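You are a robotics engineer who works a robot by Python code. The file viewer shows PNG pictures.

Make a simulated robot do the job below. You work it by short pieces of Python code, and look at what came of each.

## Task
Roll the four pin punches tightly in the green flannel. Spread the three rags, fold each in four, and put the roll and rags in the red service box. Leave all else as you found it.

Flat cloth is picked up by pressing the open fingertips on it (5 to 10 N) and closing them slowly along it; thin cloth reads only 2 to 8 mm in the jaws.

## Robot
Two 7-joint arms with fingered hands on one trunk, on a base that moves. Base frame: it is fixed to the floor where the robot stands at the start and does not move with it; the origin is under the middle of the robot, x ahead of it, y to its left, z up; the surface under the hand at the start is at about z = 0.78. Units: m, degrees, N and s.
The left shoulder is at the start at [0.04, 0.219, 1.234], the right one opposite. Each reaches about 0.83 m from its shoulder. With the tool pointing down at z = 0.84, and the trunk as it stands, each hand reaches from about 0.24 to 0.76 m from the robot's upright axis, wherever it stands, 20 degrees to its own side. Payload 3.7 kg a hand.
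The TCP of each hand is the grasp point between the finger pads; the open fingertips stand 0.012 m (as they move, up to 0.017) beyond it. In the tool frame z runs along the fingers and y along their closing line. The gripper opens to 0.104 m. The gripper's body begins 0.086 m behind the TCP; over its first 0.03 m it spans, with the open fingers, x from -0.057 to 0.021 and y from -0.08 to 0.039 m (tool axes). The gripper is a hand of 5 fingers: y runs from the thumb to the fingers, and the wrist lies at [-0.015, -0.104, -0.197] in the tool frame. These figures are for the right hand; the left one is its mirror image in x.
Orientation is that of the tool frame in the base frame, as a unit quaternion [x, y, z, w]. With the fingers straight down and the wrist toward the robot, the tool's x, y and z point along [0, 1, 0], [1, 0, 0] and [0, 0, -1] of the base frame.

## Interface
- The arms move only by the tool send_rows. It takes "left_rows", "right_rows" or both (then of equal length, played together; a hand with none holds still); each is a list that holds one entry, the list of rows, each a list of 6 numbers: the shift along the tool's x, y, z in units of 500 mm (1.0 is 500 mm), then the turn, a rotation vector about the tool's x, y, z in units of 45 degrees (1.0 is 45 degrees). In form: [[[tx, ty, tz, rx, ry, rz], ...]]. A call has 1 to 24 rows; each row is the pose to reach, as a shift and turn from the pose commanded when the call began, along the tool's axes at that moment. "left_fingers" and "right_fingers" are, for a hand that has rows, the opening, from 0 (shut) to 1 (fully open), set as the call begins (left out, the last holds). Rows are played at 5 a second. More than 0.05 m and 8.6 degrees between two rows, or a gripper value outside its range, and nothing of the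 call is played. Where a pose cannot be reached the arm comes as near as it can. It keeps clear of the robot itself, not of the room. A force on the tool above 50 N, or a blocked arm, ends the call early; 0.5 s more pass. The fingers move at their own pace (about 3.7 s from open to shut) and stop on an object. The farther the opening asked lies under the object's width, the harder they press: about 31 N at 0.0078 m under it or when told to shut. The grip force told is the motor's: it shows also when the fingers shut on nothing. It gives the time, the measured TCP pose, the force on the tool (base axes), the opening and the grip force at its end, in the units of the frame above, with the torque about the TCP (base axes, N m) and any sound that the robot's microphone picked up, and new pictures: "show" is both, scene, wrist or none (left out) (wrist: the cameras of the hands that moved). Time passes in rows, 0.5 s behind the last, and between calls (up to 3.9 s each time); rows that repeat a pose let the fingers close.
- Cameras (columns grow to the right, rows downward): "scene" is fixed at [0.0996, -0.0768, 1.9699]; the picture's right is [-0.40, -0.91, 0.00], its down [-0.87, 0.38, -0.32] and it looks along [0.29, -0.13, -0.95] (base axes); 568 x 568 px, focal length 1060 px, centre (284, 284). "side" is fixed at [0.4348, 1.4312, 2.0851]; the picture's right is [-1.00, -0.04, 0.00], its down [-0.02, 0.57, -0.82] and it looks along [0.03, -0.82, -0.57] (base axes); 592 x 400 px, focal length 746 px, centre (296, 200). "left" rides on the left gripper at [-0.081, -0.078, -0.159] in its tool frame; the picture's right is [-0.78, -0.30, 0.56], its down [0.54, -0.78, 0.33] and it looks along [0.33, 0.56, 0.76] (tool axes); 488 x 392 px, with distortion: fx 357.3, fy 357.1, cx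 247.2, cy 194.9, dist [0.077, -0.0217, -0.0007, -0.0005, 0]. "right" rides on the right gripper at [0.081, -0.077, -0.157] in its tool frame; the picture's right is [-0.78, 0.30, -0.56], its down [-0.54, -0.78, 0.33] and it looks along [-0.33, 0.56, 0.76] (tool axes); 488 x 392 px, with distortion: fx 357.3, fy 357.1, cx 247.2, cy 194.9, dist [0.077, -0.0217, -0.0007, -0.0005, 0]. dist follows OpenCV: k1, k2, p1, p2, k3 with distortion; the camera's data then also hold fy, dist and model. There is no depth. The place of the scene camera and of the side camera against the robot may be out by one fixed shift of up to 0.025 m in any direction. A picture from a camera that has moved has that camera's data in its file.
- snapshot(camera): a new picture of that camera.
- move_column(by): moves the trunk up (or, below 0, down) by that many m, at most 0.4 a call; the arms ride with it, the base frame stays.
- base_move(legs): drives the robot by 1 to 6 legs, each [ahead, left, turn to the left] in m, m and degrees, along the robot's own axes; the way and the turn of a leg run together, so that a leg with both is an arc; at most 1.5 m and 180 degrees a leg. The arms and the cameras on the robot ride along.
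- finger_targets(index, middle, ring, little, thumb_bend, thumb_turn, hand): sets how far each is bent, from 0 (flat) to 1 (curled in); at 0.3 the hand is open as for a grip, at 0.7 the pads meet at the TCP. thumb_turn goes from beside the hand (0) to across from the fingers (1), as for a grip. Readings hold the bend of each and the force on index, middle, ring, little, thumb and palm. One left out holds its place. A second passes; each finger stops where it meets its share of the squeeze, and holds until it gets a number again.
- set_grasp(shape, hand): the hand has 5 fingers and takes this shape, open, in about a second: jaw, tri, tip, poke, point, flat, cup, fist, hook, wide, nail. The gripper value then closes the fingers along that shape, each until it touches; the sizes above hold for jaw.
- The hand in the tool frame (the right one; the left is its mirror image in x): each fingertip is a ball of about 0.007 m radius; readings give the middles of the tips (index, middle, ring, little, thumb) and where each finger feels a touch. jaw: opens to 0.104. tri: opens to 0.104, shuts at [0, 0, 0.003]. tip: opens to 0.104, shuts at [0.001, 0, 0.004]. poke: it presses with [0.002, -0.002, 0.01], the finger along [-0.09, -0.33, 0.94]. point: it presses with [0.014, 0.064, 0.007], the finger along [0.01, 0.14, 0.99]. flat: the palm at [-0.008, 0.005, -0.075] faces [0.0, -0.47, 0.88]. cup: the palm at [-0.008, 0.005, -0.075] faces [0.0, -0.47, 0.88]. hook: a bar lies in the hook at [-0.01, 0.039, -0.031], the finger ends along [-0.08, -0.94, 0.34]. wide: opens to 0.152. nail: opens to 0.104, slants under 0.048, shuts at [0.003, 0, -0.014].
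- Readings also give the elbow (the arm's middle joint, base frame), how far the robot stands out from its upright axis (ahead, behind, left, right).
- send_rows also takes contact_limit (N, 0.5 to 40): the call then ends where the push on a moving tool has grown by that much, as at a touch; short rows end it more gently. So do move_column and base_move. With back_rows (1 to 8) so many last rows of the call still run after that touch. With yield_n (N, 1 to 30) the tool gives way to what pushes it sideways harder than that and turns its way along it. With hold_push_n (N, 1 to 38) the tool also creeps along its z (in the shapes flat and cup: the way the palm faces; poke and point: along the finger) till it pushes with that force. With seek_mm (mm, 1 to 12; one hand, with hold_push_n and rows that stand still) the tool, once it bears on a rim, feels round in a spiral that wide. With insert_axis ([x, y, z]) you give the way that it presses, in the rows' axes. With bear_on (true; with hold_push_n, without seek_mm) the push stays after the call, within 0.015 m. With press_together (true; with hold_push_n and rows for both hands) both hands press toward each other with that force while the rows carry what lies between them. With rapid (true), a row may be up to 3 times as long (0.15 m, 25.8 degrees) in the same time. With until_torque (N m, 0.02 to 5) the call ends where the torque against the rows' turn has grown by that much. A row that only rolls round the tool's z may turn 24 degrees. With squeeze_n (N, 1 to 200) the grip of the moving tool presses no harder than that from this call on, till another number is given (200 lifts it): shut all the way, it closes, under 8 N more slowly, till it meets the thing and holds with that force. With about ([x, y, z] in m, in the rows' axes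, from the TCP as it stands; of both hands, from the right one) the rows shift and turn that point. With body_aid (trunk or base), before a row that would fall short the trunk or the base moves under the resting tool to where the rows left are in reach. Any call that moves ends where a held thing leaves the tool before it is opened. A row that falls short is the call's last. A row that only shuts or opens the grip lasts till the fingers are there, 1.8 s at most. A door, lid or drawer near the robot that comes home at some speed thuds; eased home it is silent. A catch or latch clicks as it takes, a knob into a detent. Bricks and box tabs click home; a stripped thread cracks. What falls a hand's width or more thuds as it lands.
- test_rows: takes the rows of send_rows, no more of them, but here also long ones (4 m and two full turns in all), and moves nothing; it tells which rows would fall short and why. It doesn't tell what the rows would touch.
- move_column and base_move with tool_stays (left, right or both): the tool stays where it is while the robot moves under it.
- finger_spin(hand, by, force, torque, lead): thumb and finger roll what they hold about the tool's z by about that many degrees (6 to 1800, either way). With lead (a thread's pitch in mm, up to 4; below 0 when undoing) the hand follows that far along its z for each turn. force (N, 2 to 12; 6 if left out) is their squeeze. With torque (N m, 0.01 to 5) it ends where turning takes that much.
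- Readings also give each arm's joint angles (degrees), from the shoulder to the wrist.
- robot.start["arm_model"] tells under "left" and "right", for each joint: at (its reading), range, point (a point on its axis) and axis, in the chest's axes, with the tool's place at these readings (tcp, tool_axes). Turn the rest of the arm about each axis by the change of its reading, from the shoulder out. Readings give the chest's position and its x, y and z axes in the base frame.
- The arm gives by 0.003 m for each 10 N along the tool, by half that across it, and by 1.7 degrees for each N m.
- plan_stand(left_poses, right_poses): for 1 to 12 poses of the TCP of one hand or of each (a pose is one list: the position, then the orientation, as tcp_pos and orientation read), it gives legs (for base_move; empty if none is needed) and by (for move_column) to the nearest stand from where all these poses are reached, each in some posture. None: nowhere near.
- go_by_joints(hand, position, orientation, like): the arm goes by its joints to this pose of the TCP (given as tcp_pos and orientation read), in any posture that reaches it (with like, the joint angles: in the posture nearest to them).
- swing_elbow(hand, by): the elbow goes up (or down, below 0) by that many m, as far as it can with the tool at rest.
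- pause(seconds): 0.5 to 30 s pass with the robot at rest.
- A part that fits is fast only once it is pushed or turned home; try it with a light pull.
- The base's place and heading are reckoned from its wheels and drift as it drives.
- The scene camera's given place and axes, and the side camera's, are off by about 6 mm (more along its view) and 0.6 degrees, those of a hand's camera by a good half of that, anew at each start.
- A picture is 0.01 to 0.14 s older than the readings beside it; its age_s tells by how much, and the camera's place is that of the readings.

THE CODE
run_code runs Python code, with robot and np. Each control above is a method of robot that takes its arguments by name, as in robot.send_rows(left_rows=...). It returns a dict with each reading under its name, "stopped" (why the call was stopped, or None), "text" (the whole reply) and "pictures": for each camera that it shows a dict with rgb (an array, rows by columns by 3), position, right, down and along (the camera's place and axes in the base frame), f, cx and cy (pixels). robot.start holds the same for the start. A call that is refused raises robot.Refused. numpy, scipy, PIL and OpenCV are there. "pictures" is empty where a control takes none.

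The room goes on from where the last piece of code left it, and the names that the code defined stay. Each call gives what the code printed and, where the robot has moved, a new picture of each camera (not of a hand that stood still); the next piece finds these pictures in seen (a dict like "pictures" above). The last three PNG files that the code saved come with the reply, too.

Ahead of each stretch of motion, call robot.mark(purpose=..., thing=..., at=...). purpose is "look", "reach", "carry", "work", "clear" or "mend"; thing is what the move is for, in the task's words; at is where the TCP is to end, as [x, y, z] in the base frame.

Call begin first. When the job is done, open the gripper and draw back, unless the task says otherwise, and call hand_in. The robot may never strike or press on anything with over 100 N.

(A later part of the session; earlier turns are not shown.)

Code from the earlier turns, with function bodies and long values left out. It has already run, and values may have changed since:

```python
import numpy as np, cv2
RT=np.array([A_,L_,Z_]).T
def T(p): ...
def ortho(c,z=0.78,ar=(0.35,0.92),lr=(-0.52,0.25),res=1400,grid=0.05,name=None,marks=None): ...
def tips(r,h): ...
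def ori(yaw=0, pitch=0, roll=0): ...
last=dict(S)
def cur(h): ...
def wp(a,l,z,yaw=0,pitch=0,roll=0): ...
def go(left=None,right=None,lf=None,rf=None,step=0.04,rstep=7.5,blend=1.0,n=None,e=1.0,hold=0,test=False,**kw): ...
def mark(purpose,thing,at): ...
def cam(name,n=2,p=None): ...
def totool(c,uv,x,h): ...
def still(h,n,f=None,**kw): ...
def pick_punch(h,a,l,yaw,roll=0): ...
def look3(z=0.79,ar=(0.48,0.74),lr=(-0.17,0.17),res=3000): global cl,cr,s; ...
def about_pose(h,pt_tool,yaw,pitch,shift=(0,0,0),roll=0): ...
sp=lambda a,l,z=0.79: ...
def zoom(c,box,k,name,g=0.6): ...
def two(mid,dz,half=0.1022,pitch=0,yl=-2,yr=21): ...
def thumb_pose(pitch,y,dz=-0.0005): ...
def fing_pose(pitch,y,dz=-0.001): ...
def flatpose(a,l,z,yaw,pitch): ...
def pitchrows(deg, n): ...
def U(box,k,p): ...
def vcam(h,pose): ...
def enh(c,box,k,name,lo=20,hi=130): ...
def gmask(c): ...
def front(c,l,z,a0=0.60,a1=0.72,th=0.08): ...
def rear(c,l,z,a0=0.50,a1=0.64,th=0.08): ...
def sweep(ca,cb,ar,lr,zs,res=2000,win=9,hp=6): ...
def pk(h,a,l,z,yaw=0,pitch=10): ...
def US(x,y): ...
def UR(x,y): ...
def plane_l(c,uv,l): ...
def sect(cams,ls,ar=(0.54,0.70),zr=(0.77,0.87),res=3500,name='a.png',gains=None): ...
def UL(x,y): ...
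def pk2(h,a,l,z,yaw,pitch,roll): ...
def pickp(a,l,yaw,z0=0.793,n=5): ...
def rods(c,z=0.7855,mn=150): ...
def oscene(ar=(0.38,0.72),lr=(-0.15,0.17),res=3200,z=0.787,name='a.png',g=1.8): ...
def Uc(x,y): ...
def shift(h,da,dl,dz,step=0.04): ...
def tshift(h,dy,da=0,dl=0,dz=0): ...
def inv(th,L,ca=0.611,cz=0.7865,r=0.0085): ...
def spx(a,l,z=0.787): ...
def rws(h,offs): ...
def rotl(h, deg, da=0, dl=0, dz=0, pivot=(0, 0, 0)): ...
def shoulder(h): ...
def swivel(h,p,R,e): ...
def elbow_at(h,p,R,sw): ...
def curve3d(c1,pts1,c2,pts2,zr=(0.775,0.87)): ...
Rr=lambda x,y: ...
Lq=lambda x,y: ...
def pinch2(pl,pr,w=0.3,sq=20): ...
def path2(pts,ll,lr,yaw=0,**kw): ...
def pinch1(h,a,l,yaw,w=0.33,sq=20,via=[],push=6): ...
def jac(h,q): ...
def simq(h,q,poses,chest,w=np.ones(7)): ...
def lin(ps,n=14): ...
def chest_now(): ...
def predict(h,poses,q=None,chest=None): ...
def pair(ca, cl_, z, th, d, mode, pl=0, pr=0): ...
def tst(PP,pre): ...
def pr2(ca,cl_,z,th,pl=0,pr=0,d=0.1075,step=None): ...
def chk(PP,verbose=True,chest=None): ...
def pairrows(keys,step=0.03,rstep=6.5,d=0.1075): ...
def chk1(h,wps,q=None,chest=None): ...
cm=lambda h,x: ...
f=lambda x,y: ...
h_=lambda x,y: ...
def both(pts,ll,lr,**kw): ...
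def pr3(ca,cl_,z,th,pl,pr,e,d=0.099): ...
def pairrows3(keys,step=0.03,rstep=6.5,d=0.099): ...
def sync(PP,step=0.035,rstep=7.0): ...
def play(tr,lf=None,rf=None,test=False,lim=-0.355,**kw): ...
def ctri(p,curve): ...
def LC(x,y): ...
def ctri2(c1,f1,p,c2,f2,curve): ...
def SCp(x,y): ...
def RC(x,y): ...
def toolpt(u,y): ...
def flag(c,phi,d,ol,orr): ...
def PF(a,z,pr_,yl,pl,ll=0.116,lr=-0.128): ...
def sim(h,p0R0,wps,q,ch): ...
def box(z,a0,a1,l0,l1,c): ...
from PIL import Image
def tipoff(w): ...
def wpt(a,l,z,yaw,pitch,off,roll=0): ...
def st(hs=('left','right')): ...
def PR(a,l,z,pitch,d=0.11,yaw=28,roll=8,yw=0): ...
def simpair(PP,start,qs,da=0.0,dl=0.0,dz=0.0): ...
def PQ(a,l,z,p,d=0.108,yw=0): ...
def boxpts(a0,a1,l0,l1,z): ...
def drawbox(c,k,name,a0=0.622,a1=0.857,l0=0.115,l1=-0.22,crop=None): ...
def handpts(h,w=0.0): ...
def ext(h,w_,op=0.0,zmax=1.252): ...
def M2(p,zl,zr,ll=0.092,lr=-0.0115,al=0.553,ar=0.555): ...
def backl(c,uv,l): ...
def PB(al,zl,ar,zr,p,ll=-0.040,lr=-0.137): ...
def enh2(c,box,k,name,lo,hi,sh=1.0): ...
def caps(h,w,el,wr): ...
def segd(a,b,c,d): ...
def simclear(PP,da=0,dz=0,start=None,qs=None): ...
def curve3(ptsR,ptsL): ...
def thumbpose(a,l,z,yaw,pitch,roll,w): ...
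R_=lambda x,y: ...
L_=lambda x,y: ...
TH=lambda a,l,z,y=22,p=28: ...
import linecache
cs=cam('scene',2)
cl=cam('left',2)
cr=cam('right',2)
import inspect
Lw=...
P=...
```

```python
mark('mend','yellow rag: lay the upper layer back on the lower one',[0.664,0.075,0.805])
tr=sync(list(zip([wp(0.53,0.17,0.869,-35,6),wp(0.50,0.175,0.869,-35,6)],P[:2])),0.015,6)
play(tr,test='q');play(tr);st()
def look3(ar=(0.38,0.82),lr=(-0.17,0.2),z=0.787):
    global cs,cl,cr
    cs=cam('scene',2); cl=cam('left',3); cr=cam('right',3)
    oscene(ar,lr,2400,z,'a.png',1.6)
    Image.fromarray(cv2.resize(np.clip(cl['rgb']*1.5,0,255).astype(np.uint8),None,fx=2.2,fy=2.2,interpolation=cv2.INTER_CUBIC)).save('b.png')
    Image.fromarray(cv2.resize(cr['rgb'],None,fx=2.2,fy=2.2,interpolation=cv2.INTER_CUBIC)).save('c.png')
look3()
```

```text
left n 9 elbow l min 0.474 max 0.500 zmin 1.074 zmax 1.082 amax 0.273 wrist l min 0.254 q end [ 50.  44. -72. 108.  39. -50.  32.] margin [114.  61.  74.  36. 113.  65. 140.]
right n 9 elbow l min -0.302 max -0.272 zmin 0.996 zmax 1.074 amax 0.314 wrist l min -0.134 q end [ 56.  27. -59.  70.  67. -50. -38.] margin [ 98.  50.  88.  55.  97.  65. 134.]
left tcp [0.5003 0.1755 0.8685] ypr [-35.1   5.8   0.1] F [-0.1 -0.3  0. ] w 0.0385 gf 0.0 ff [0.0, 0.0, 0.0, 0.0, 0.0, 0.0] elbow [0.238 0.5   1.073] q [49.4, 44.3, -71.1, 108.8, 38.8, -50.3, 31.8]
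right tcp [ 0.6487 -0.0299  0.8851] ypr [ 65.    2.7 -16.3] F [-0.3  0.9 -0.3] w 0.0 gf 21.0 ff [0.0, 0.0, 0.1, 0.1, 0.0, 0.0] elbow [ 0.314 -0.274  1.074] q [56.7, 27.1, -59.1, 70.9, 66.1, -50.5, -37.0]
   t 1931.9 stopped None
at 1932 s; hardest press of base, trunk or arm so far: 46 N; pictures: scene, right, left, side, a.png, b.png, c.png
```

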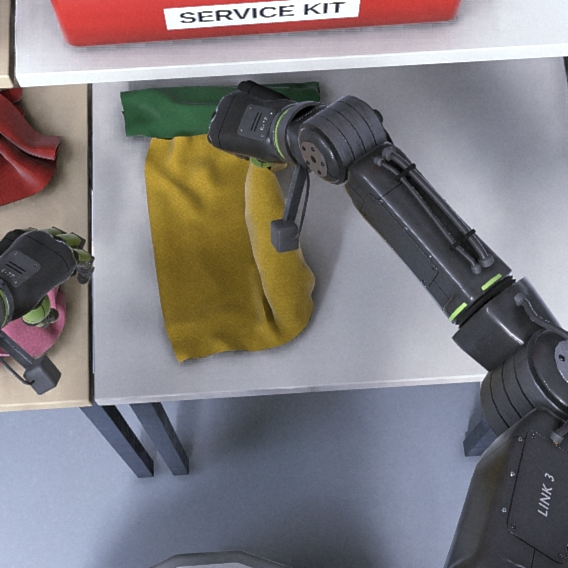

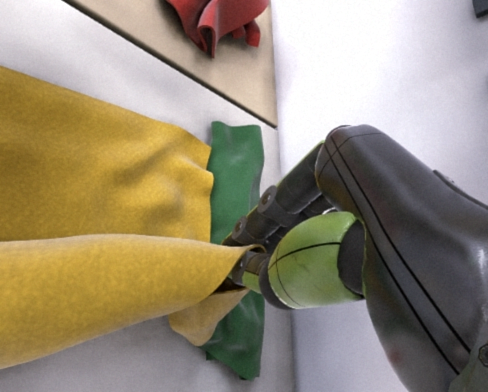

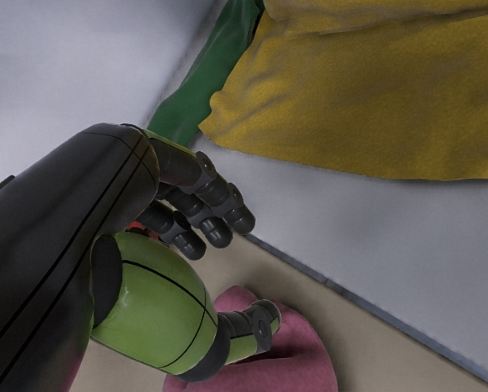

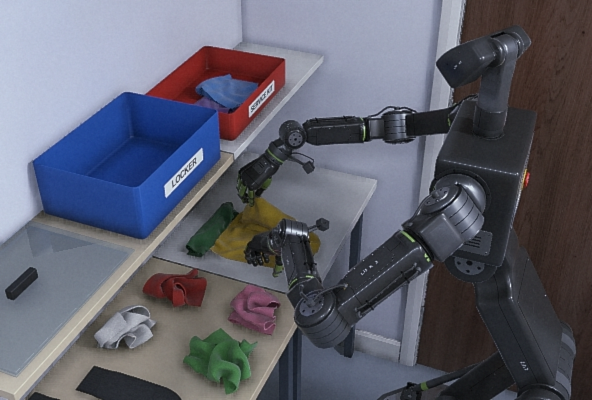

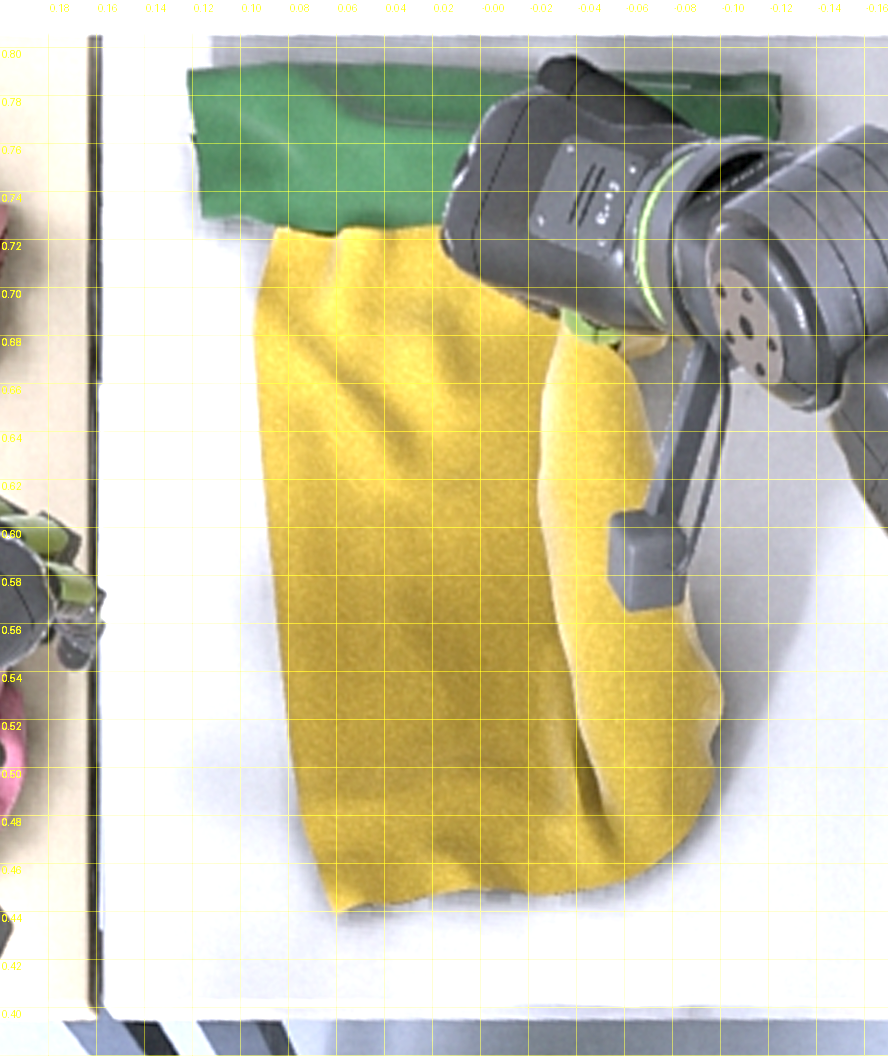

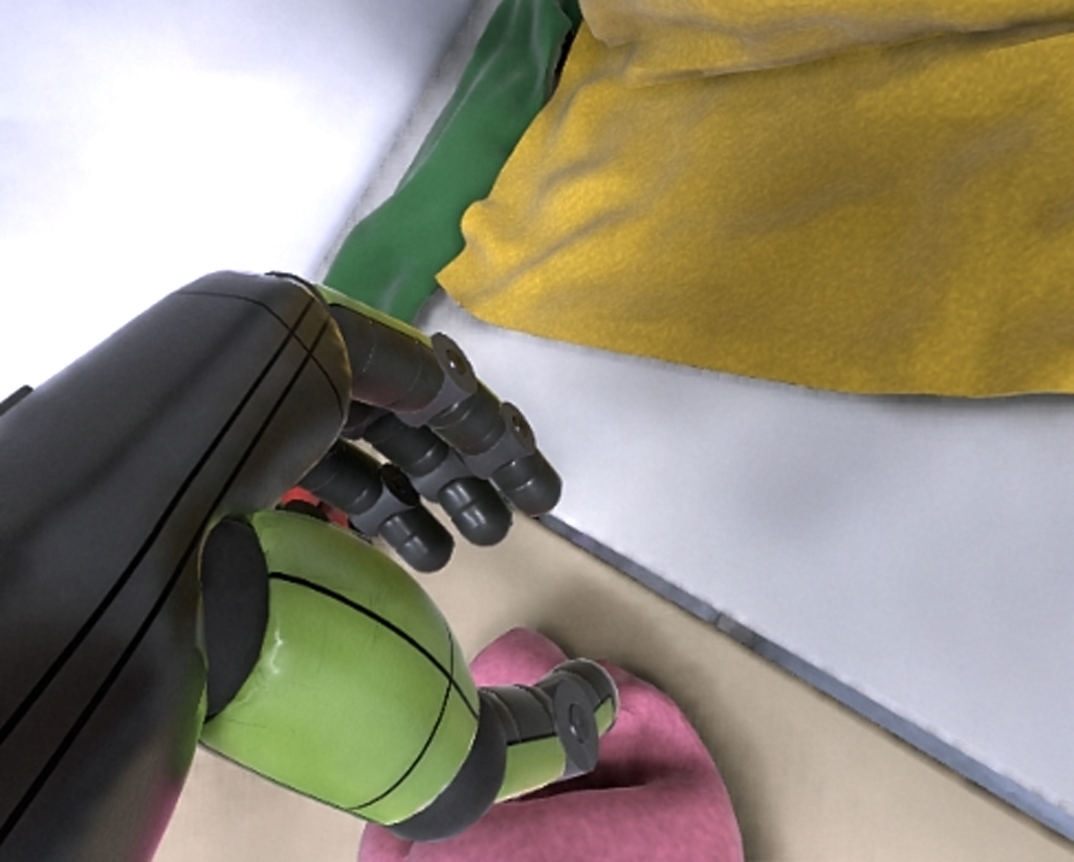

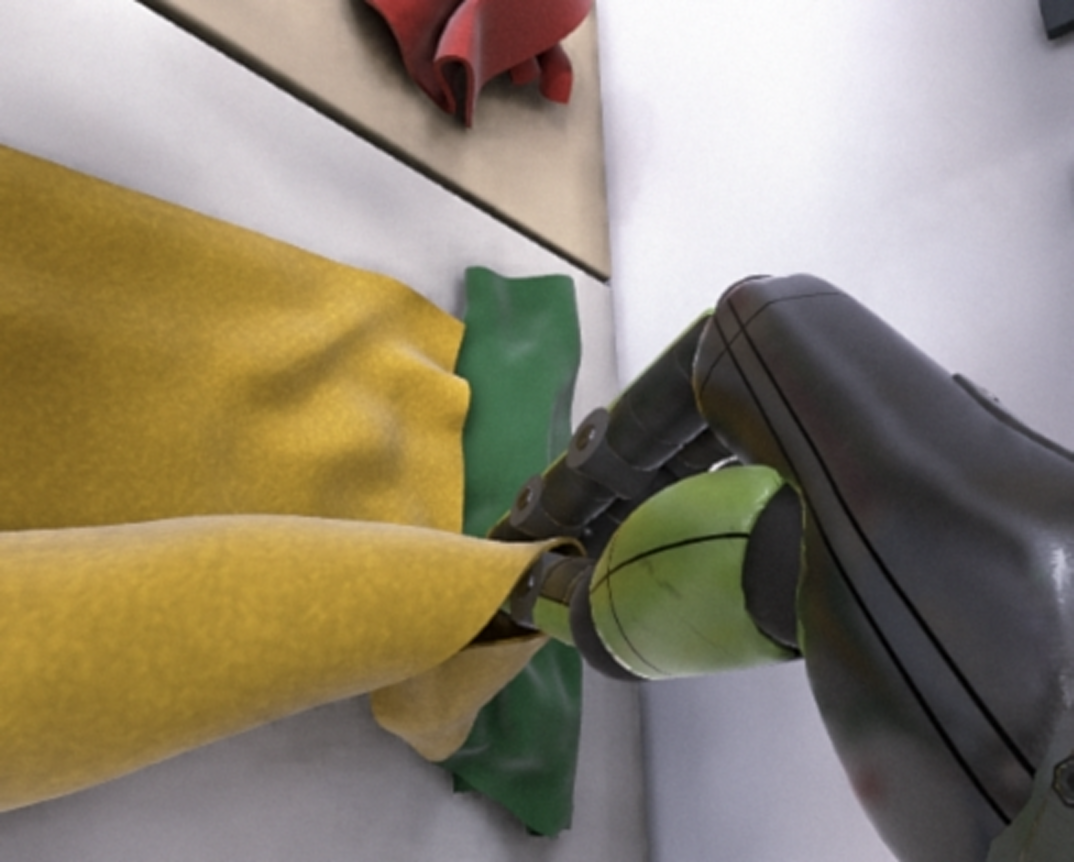

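```python
P=[wp(0.635,-0.075,0.885,50,8,-10),wp(0.615,-0.135,0.865,30,12,0),wp(0.60,-0.19,0.83,18,14,4),wp(0.60,-0.195,0.806,15,12,4)]
chk1('right',P)
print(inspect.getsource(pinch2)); 
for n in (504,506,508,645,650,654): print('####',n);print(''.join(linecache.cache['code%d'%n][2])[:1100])
```

```text
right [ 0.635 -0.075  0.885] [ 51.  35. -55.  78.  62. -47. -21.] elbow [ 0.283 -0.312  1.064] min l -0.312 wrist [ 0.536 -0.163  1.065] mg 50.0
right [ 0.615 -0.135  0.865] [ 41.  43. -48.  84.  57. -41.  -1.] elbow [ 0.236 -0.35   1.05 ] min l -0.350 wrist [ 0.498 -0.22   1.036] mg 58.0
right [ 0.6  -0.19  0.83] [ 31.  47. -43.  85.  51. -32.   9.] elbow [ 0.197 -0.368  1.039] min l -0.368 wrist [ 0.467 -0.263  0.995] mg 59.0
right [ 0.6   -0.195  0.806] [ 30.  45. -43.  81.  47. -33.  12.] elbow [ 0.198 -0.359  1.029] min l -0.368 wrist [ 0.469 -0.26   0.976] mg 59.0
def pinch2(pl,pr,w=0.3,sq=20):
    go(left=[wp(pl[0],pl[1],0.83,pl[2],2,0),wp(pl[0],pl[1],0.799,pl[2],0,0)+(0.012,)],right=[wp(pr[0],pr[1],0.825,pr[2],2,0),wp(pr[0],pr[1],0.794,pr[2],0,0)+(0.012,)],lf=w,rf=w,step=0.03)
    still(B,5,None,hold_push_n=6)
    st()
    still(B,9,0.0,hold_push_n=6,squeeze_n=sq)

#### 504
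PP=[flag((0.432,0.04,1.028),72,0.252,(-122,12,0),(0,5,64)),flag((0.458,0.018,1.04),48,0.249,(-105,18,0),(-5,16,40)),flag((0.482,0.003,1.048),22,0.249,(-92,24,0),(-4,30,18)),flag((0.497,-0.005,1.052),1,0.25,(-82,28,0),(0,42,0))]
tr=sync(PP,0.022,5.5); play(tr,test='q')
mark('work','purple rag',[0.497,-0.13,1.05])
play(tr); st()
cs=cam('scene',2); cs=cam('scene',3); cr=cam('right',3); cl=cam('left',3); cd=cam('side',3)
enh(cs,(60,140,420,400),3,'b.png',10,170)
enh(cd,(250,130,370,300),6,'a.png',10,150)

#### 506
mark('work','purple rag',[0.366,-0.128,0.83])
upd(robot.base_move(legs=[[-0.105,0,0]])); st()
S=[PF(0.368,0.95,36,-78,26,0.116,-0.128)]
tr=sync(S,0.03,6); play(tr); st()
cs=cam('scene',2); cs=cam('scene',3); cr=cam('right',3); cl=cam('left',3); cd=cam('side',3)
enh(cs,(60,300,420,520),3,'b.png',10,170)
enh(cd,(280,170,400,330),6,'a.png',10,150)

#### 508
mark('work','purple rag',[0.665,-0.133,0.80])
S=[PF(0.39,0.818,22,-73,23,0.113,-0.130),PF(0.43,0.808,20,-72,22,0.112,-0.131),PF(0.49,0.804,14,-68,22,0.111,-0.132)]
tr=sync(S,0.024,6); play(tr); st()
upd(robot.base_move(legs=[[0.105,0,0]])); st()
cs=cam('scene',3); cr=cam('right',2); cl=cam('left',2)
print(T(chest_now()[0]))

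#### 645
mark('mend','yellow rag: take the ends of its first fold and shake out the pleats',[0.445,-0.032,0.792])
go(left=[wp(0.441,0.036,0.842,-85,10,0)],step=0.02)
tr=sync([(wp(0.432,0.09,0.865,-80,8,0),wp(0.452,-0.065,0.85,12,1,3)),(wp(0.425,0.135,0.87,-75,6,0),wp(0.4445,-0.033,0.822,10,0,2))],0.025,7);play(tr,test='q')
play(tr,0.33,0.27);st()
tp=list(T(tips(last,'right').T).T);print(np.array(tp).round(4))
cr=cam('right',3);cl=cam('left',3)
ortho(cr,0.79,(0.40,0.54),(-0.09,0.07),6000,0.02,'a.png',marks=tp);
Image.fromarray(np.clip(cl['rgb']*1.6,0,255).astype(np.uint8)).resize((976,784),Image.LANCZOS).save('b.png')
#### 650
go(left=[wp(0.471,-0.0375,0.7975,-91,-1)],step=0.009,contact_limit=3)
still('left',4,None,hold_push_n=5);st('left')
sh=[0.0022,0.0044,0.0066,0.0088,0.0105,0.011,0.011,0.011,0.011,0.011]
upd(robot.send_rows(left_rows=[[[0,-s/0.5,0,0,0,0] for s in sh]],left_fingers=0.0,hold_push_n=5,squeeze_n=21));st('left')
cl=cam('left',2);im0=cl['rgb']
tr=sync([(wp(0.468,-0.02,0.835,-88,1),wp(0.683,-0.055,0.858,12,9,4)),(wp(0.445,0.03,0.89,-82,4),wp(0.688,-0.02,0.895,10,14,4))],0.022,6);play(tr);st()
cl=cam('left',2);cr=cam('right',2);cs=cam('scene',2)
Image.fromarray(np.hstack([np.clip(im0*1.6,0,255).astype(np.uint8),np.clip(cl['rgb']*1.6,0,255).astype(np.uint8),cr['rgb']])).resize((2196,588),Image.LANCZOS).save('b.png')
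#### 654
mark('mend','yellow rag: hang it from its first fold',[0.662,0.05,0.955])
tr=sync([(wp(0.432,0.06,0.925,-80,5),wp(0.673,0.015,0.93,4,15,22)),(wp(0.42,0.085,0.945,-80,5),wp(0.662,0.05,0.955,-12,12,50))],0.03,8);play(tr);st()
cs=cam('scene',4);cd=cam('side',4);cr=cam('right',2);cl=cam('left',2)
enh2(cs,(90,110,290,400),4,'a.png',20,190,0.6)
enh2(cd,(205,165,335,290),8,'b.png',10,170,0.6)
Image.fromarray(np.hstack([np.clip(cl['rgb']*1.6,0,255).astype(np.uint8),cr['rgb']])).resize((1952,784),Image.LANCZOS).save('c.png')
at 1932 s; hardest press of base, trunk or arm so far: 46 N; pictures: none, as the robot has not moved
```

```python
mark('mend','yellow rag: take its flat corners to spread it anew',[0.457,0.046,0.794])
PP=[(wp(0.475,0.12,0.868,-10,5),wp(0.635,-0.07,0.875,50,8,-8)),(wp(0.458,0.052,0.84,15,2),wp(0.615,-0.12,0.845,38,12,0))]
simclear(PP)
tr=sync(PP,0.02,7);play(tr,test='q')
play(tr,lf=0.3);st()
cs=cam('scene',2); cl=cam('left',3)
tp=list(T(tips(last,'left').T).T);print(np.array(tp).round(4))
ortho(cl,0.782,(0.40,0.54),(-0.03,0.12),6000,0.02,'b.png',marks=tp)
oscene((0.38,0.82),(-0.22,0.2),2200,0.787,'a.png',1.6)
```

```text
l [0.475 0.12  0.868] el [0.26 0.43 1.02] wr [0.36 0.16 1.06] mg 30 q4 | r [ 0.635 -0.07   0.875] el [ 0.29 -0.31  1.06] wr [ 0.54 -0.16  1.06] mg 49 q2 |  clear 0.132 cam-cam
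l [0.458 0.052 0.84 ] el [0.26 0.31 0.98] wr [0.35 0.04 1.03] mg 14 q6 | r [ 0.615 -0.12   0.845] el [ 0.24 -0.34  1.05] wr [ 0.51 -0.22  1.02] mg 56 q2 |  clear 0.061 cam-cam
left n 9 elbow l min 0.314 max 0.493 zmin 0.982 zmax 1.064 amax 0.262 wrist l min 0.038 q end [  39.    7.  -71.   98.    0. -100.   82.] margin [105.  30.  76.  31. 130.  15.  90.]
right n 9 elbow l min -0.338 max -0.276 zmin 1.046 zmax 1.072 amax 0.311 wrist l min -0.220 q end [ 42.  40. -50.  78.  68. -39. -18.] margin [108.  51.  89.  66.  96.  65. 136.]
left tcp [0.4577 0.0504 0.8411] ypr [14.9  1.9 -0.1] F [ 0.  -0.1  0.1] w 0.0312 gf 0.0 ff [0.0, 0.1, 0.1, 0.0, 0.0, 0.1] elbow [0.258 0.314 0.982] q [38.7, 7.3, -70.7, 99.3, -0.1, -100.6, 81.6]
right tcp [ 0.6144 -0.1196  0.8442] ypr [38.1 12.1  0.2] F [-0.1  1.   0. ] w 0.0 gf 21.2 ff [0.1, 0.1, 0.1, 0.0, 0.0, 0.0] elbow [ 0.242 -0.34   1.044] q [41.1, 40.2, -49.3, 79.1, 67.4, -39.1, -16.9]
   t 1935.4 stopped None
[[0.4807 0.0506 0.8373]
 [0.4775 0.0668 0.8378]
 [0.4728 0.0834 0.8419]
 [0.4708 0.0982 0.8546]
 [0.4344 0.0444 0.837 ]]
at 1935 s; hardest press of base, trunk or arm so far: 46 N; pictures: scene, right, left, side, b.png, a.png
```

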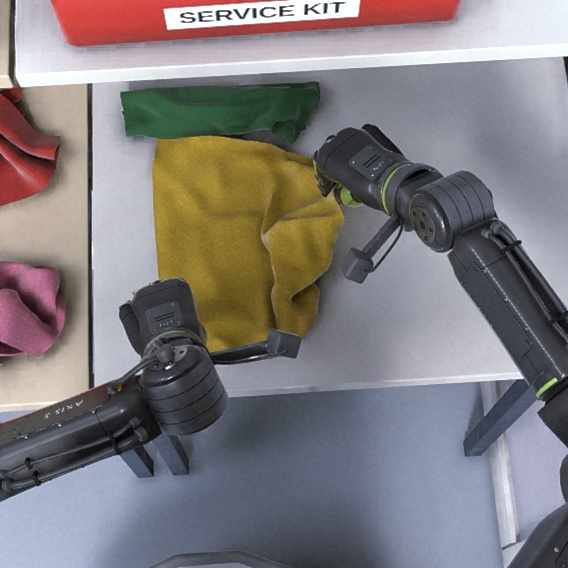

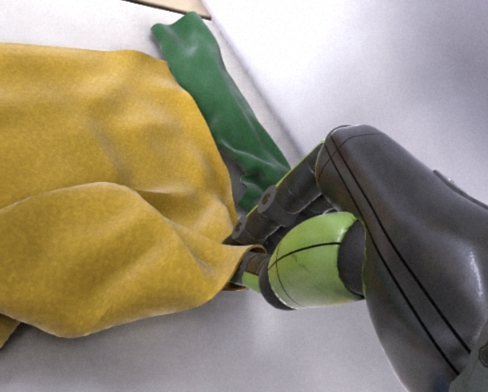

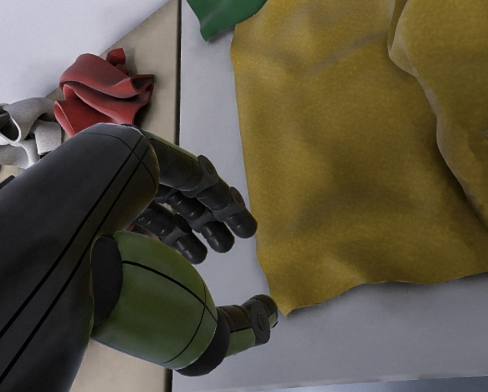

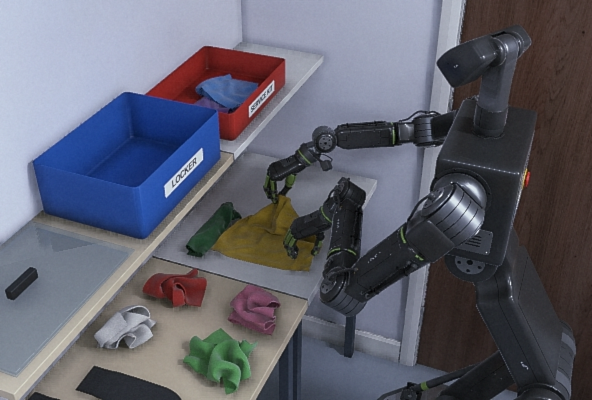

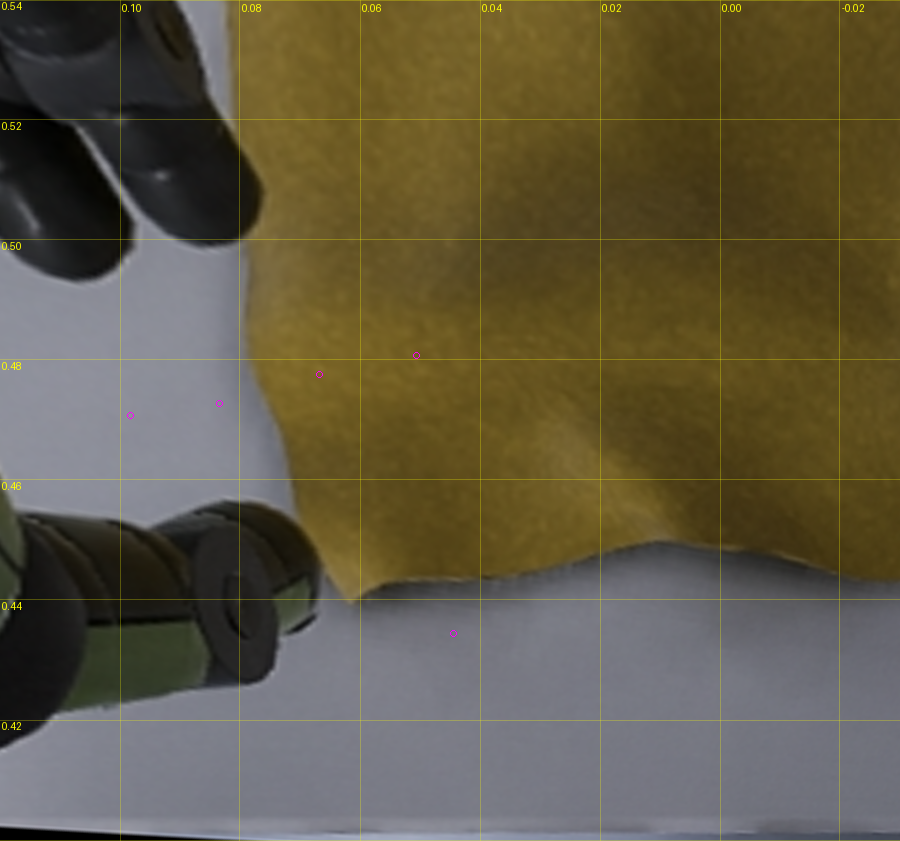

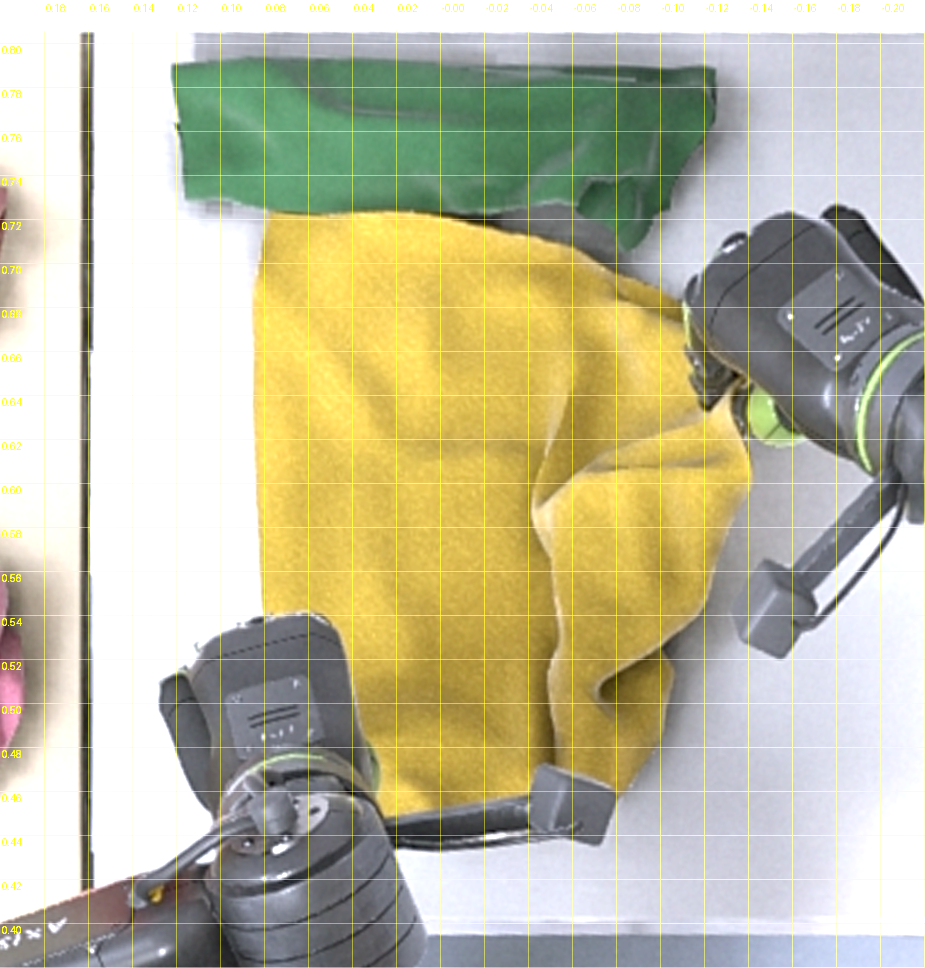

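```python
go(left=[wp(0.467,0.050,0.815,15,0.5),wp(0.4675,0.050,0.799,15,0)+(0.012,)],step=0.02)
still('left',5,None,hold_push_n=6);st('left');print(T(tips(last,'left').T).T.round(4))
still('left',9,0.0,hold_push_n=6,squeeze_n=21);st('left')
go(left=[wp(0.462,0.054,0.822,10,1)],step=0.014);st('left')
cl=cam('left',3)
Image.fromarray(cv2.resize(np.clip(cl['rgb']*1.5,0,255).astype(np.uint8),None,fx=2.2,fy=2.2,interpolation=cv2.INTER_CUBIC)).save('b.png')
```

```text
left tcp [0.469  0.0506 0.7939] ypr [15.4  0.7 -0.1] F [-1.2  0.3  6.7] w 0.0315 gf 0.1 ff [0.1, 0.1, 0.0, 0.0, 0.6, 0.0] elbow [0.252 0.311 0.976] q [37.3, 6.8, -71.9, 90.5, -0.1, -92.2, 83.4]
   t 1938.2 stopped None
[[0.4918 0.051  0.7896]
 [0.4875 0.0672 0.7893]
 [0.4837 0.0837 0.7942]
 [0.4819 0.0986 0.8068]
 [0.4456 0.0444 0.7903]]
left tcp [0.4692 0.0501 0.7948] ypr [15.4  0.3 -0.1] F [ 0.3 -1.2  5.9] w 0.0 gf 21.0 ff [0.0, 0.0, 0.0, 0.0, 0.4, 0.0] elbow [0.253 0.311 0.977] q [37.3, 6.7, -71.6, 90.5, 0.2, -92.3, 83.0]
   t 1942.0 stopped None
left tcp [0.4614 0.0549 0.819 ] ypr [ 9.9  1.  -0.1] F [-0.2 -0.2  0.1] w 0.0 gf 21.2 ff [0.0, 0.0, 0.1, 0.0, 0.1, 0.1] elbow [0.255 0.328 0.981] q [38.2, 9.9, -71.6, 97.8, 1.7, -93.6, 78.8]
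   t 1943.2 stopped None
at 1943 s; hardest press of base, trunk or arm so far: 46 N; pictures: scene, left, side, b.png
```

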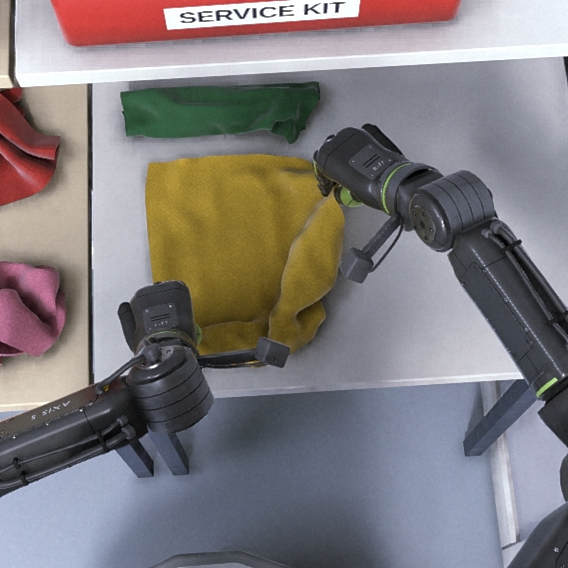

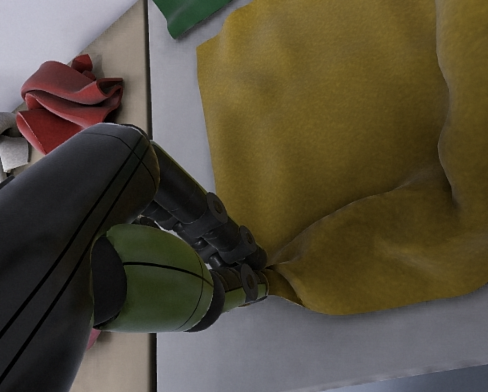

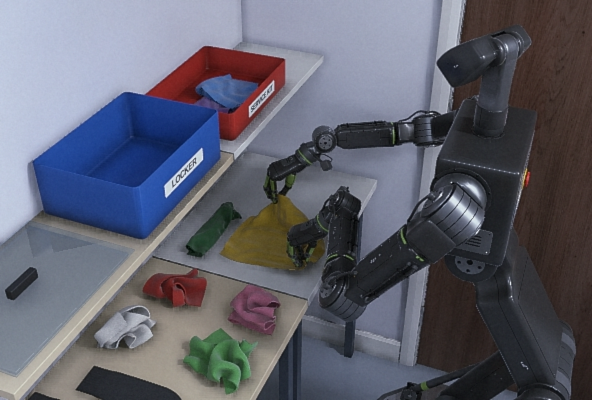

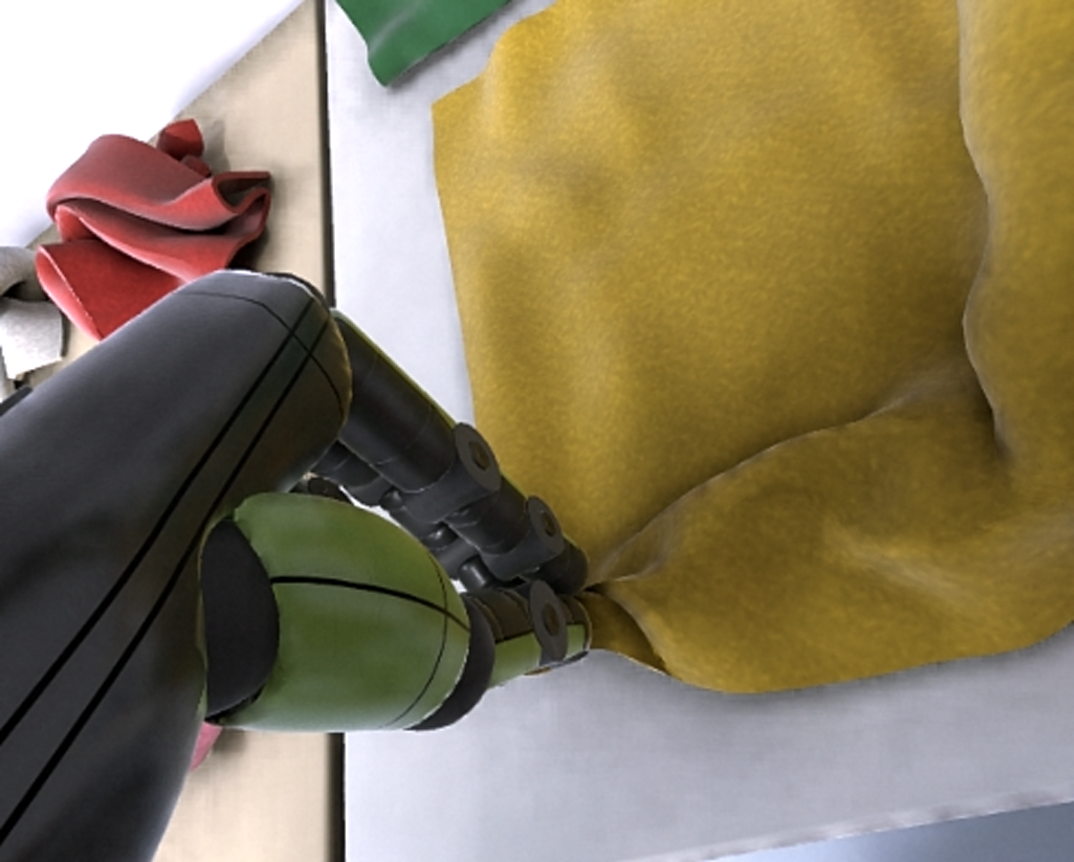

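```python
PP=[(wp(0.435,0.085,0.825,-2,2),wp(0.595,-0.125,0.825,36,12,0)),(wp(0.41,0.112,0.828,-12,3),wp(0.575,-0.125,0.812,34,12,0))]
tr=sync(PP,0.014,6);play(tr,test='q');play(tr);st()
still('right',4,0.3)
go(right=[wp(0.572,-0.133,0.84,36,8),wp(0.58,-0.10,0.885,48,4,-6),wp(0.615,0.02,0.875,68,2,-10)],step=0.025,test='q')
go(right=[wp(0.572,-0.133,0.84,36,8),wp(0.58,-0.10,0.885,48,4,-6)],step=0.025);st('right')
look3()
```

```text
left n 7 elbow l min 0.336 max 0.434 zmin 0.981 zmax 0.999 amax 0.254 wrist l min 0.060 q end [ 37.  30. -75. 118.   6. -80.  67.] margin [103.  34.  72.  26. 158.  22.  94.]
right n 7 elbow l min -0.353 max -0.339 zmin 1.029 zmax 1.042 amax 0.241 wrist l min -0.221 q end [ 33.  43. -48.  86.  56. -35.  -5.] margin [ 99.  63.  98.  58.  96.  76. 155.]
left tcp [0.4091 0.1121 0.8281] ypr [-12.    2.8  -0.4] F [ 0.3 -1.1  0. ] w 0.0 gf 21.2 ff [0.1, 0.1, 0.0, 0.1, 0.0, 0.0] elbow [0.224 0.436 1.001] q [36.4, 30.5, -75.3, 118.7, 6.6, -80.1, 67.1]
right tcp [ 0.5742 -0.1253  0.8126] ypr [34.1 11.7 -0. ] F [-0.9  1.5  0. ] w 0.0 gf 21.4 ff [0.1, 0.1, 0.0, 0.0, 0.0, 0.0] elbow [ 0.208 -0.354  1.03 ] q [32.4, 43.4, -48.1, 86.9, 55.7, -35.1, -4.7]
   t 1945.2 stopped None
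right n 10 elbow l min -0.358 max -0.249 zmin 1.037 zmax 1.065 amax 0.318 wrist l min -0.219 q end [ 56.  22. -59.  70.  68. -55. -36.] margin [100.  45.  88.  55.  96.  60. 136.]
Traceback (most recent call last):
  File "code688", line 5, in <module>
    go(right=[wp(0.572,-0.133,0.84,36,8),wp(0.58,-0.10,0.885,48,4,-6)],step=0.025);st('right')
    ~~^^^^^^^^^^^^^^^^^^^^^^^^^^^^^^^^^^^^^^^^^^^^^^^^^^^^^^^^^^^^^^^^^^^^^^^^^^^^
  File "code8", line 59, in go
    return play(mkrows(plan,step,rstep,blend,n,e,hold),lf,rf,test,**kw)
  File "code456", line 9, in play
    if m<lim and m<P[0,3,1]-0.002: raise RuntimeError(f'right elbow would reach l={m:.3f}')
                                   ^^^^^^^^^^^^^^^^^^^^^^^^^^^^^^^^^^^^^^^^^^^^^^^^^^^^^^^^
RuntimeError: right elbow would reach l=-0.358
at 1947 s; hardest press of base, trunk or arm so far: 46 N; pictures: scene, right, left, side
```

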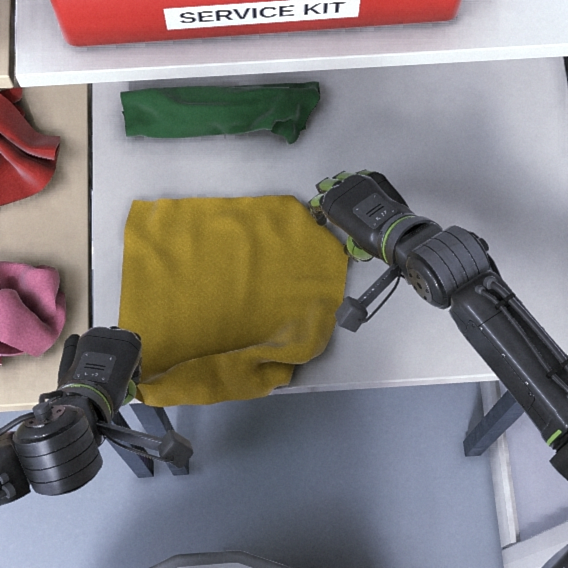

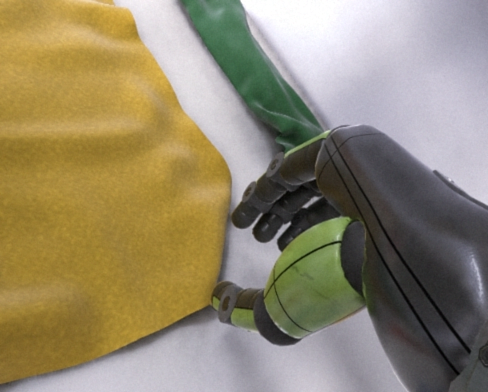

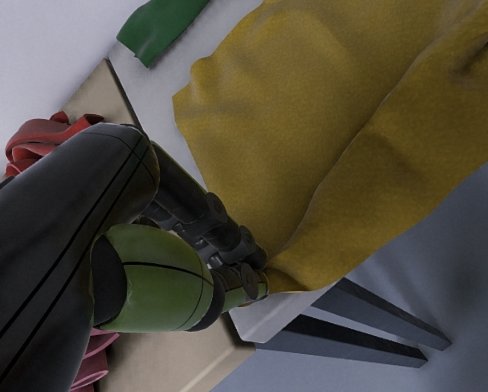

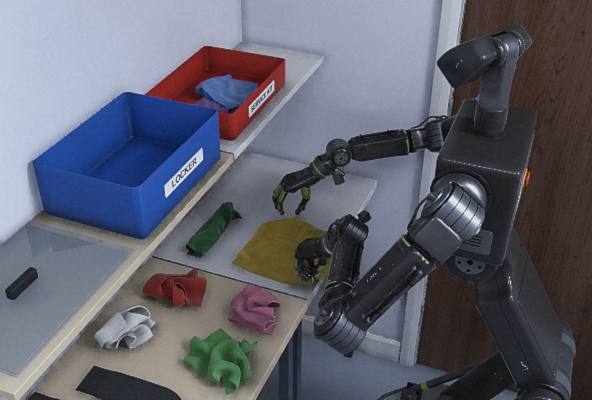

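```python
cs=cam('scene',3);cl=cam('left',3)
oscene((0.36,0.80),(-0.18,0.2),2300,0.782,'a.png',1.6)
ortho(cl,0.782,(0.56,0.72),(0.02,0.17),5000,0.02,'b.png')
L0=cur('left')
P=[wp(0.578,-0.118,0.85,36,8),wp(0.595,-0.04,0.87,50,4,-6),wp(0.625,0.085,0.84,62,2,-6),wp(0.627,0.093,0.80,62,0,-5)]
simclear([(L0,p) for p in P])
```

```text
l [0.409 0.112 0.828] el [0.23 0.43 1.  ] wr [0.3  0.15 1.02] mg 25 q4 | r [ 0.578 -0.118  0.85 ] el [ 0.23 -0.35  1.05] wr [ 0.48 -0.21  1.03] mg 55 q4 |  clear 0.165 cam-cam
l [0.409 0.112 0.828] el [0.23 0.43 1.  ] wr [0.3  0.15 1.02] mg 25 q4 | r [ 0.595 -0.04   0.87 ] el [ 0.28 -0.3   1.05] wr [ 0.51 -0.13  1.06] mg 55 q4 |  clear 0.133 palm-cam
l [0.409 0.112 0.828] el [0.23 0.43 1.  ] wr [0.3  0.15 1.02] mg 25 q4 | r [0.625 0.085 0.84 ] el [ 0.33 -0.18  1.06] wr [ 0.57 -0.01  1.03] mg 32 q2 |  clear 0.061 palm-cam
l [0.409 0.112 0.828] el [0.23 0.43 1.  ] wr [0.3  0.15 1.02] mg 25 q4 | r [0.627 0.093 0.8  ] el [ 0.33 -0.15  1.05] wr [0.58 0.   1.  ] mg 27 q2 |  clear 0.046 fing-cam
at 1947 s; hardest press of base, trunk or arm so far: 46 N; pictures: a.png, b.png
```

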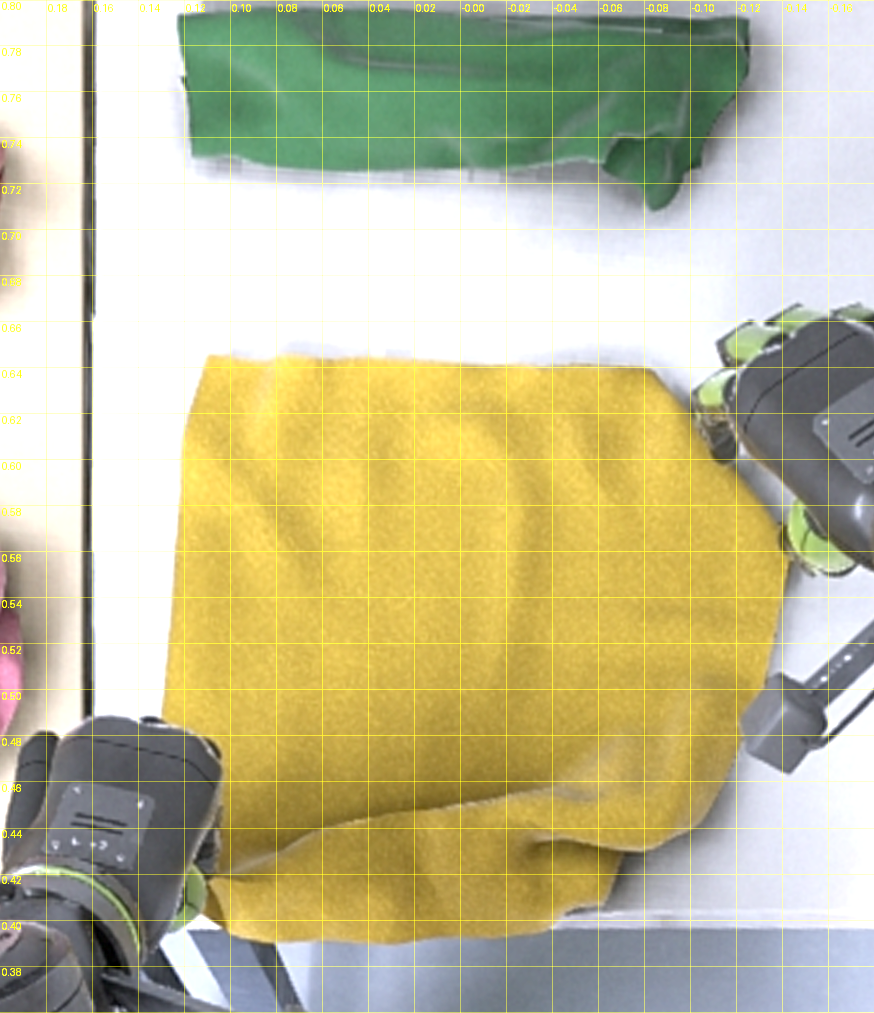

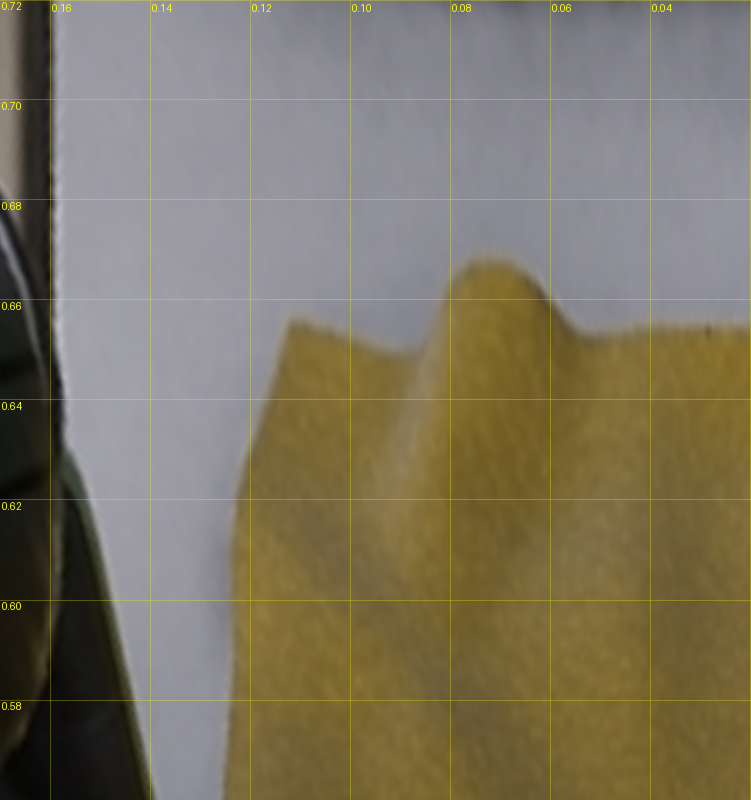

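```python
mark('mend','yellow rag: take the second corner',[0.623,0.091,0.79])
P=[wp(0.58,-0.116,0.848,35,8),wp(0.595,-0.04,0.87,50,4,-5),wp(0.62,0.075,0.85,64,2,-5),wp(0.623,0.089,0.825,67,1,-3)]
go(right=P,step=0.03,test='q')
go(right=P,step=0.03,rf=0.3);st('right')
cr=cam('right',3)
tp=list(T(tips(last,'right').T).T);print(np.array(tp).round(4))
ortho(cr,0.782,(0.56,0.70),(0.02,0.17),5000,0.02,'b.png',marks=tp)
```

```text
right n 10 elbow l min -0.352 max -0.161 zmin 1.035 zmax 1.063 amax 0.336 wrist l min -0.212 q end [ 57.   6. -59.  46.  71. -52. -43.] margin [101.  29.  88.  44.  93.  62. 129.]
right tcp [0.6247 0.0893 0.8263] ypr [66.8  1.3 -3. ] F [-0.6  1.   0. ] w 0.0325 gf 0.1 ff [0.0, 0.0, 0.0, 0.0, 0.0, 0.0] elbow [ 0.334 -0.164  1.059] q [56.5, 6.6, -57.7, 48.0, 69.5, -52.6, -41.6]
   t 1949.9 stopped None
[[0.6283 0.1121 0.822 ]
 [0.6439 0.1066 0.8236]
 [0.6587 0.0998 0.8281]
 [0.6737 0.0954 0.841 ]
 [0.6153 0.0669 0.8224]]
at 1950 s; hardest press of base, trunk or arm so far: 46 N; pictures: scene, right, side, b.png
```

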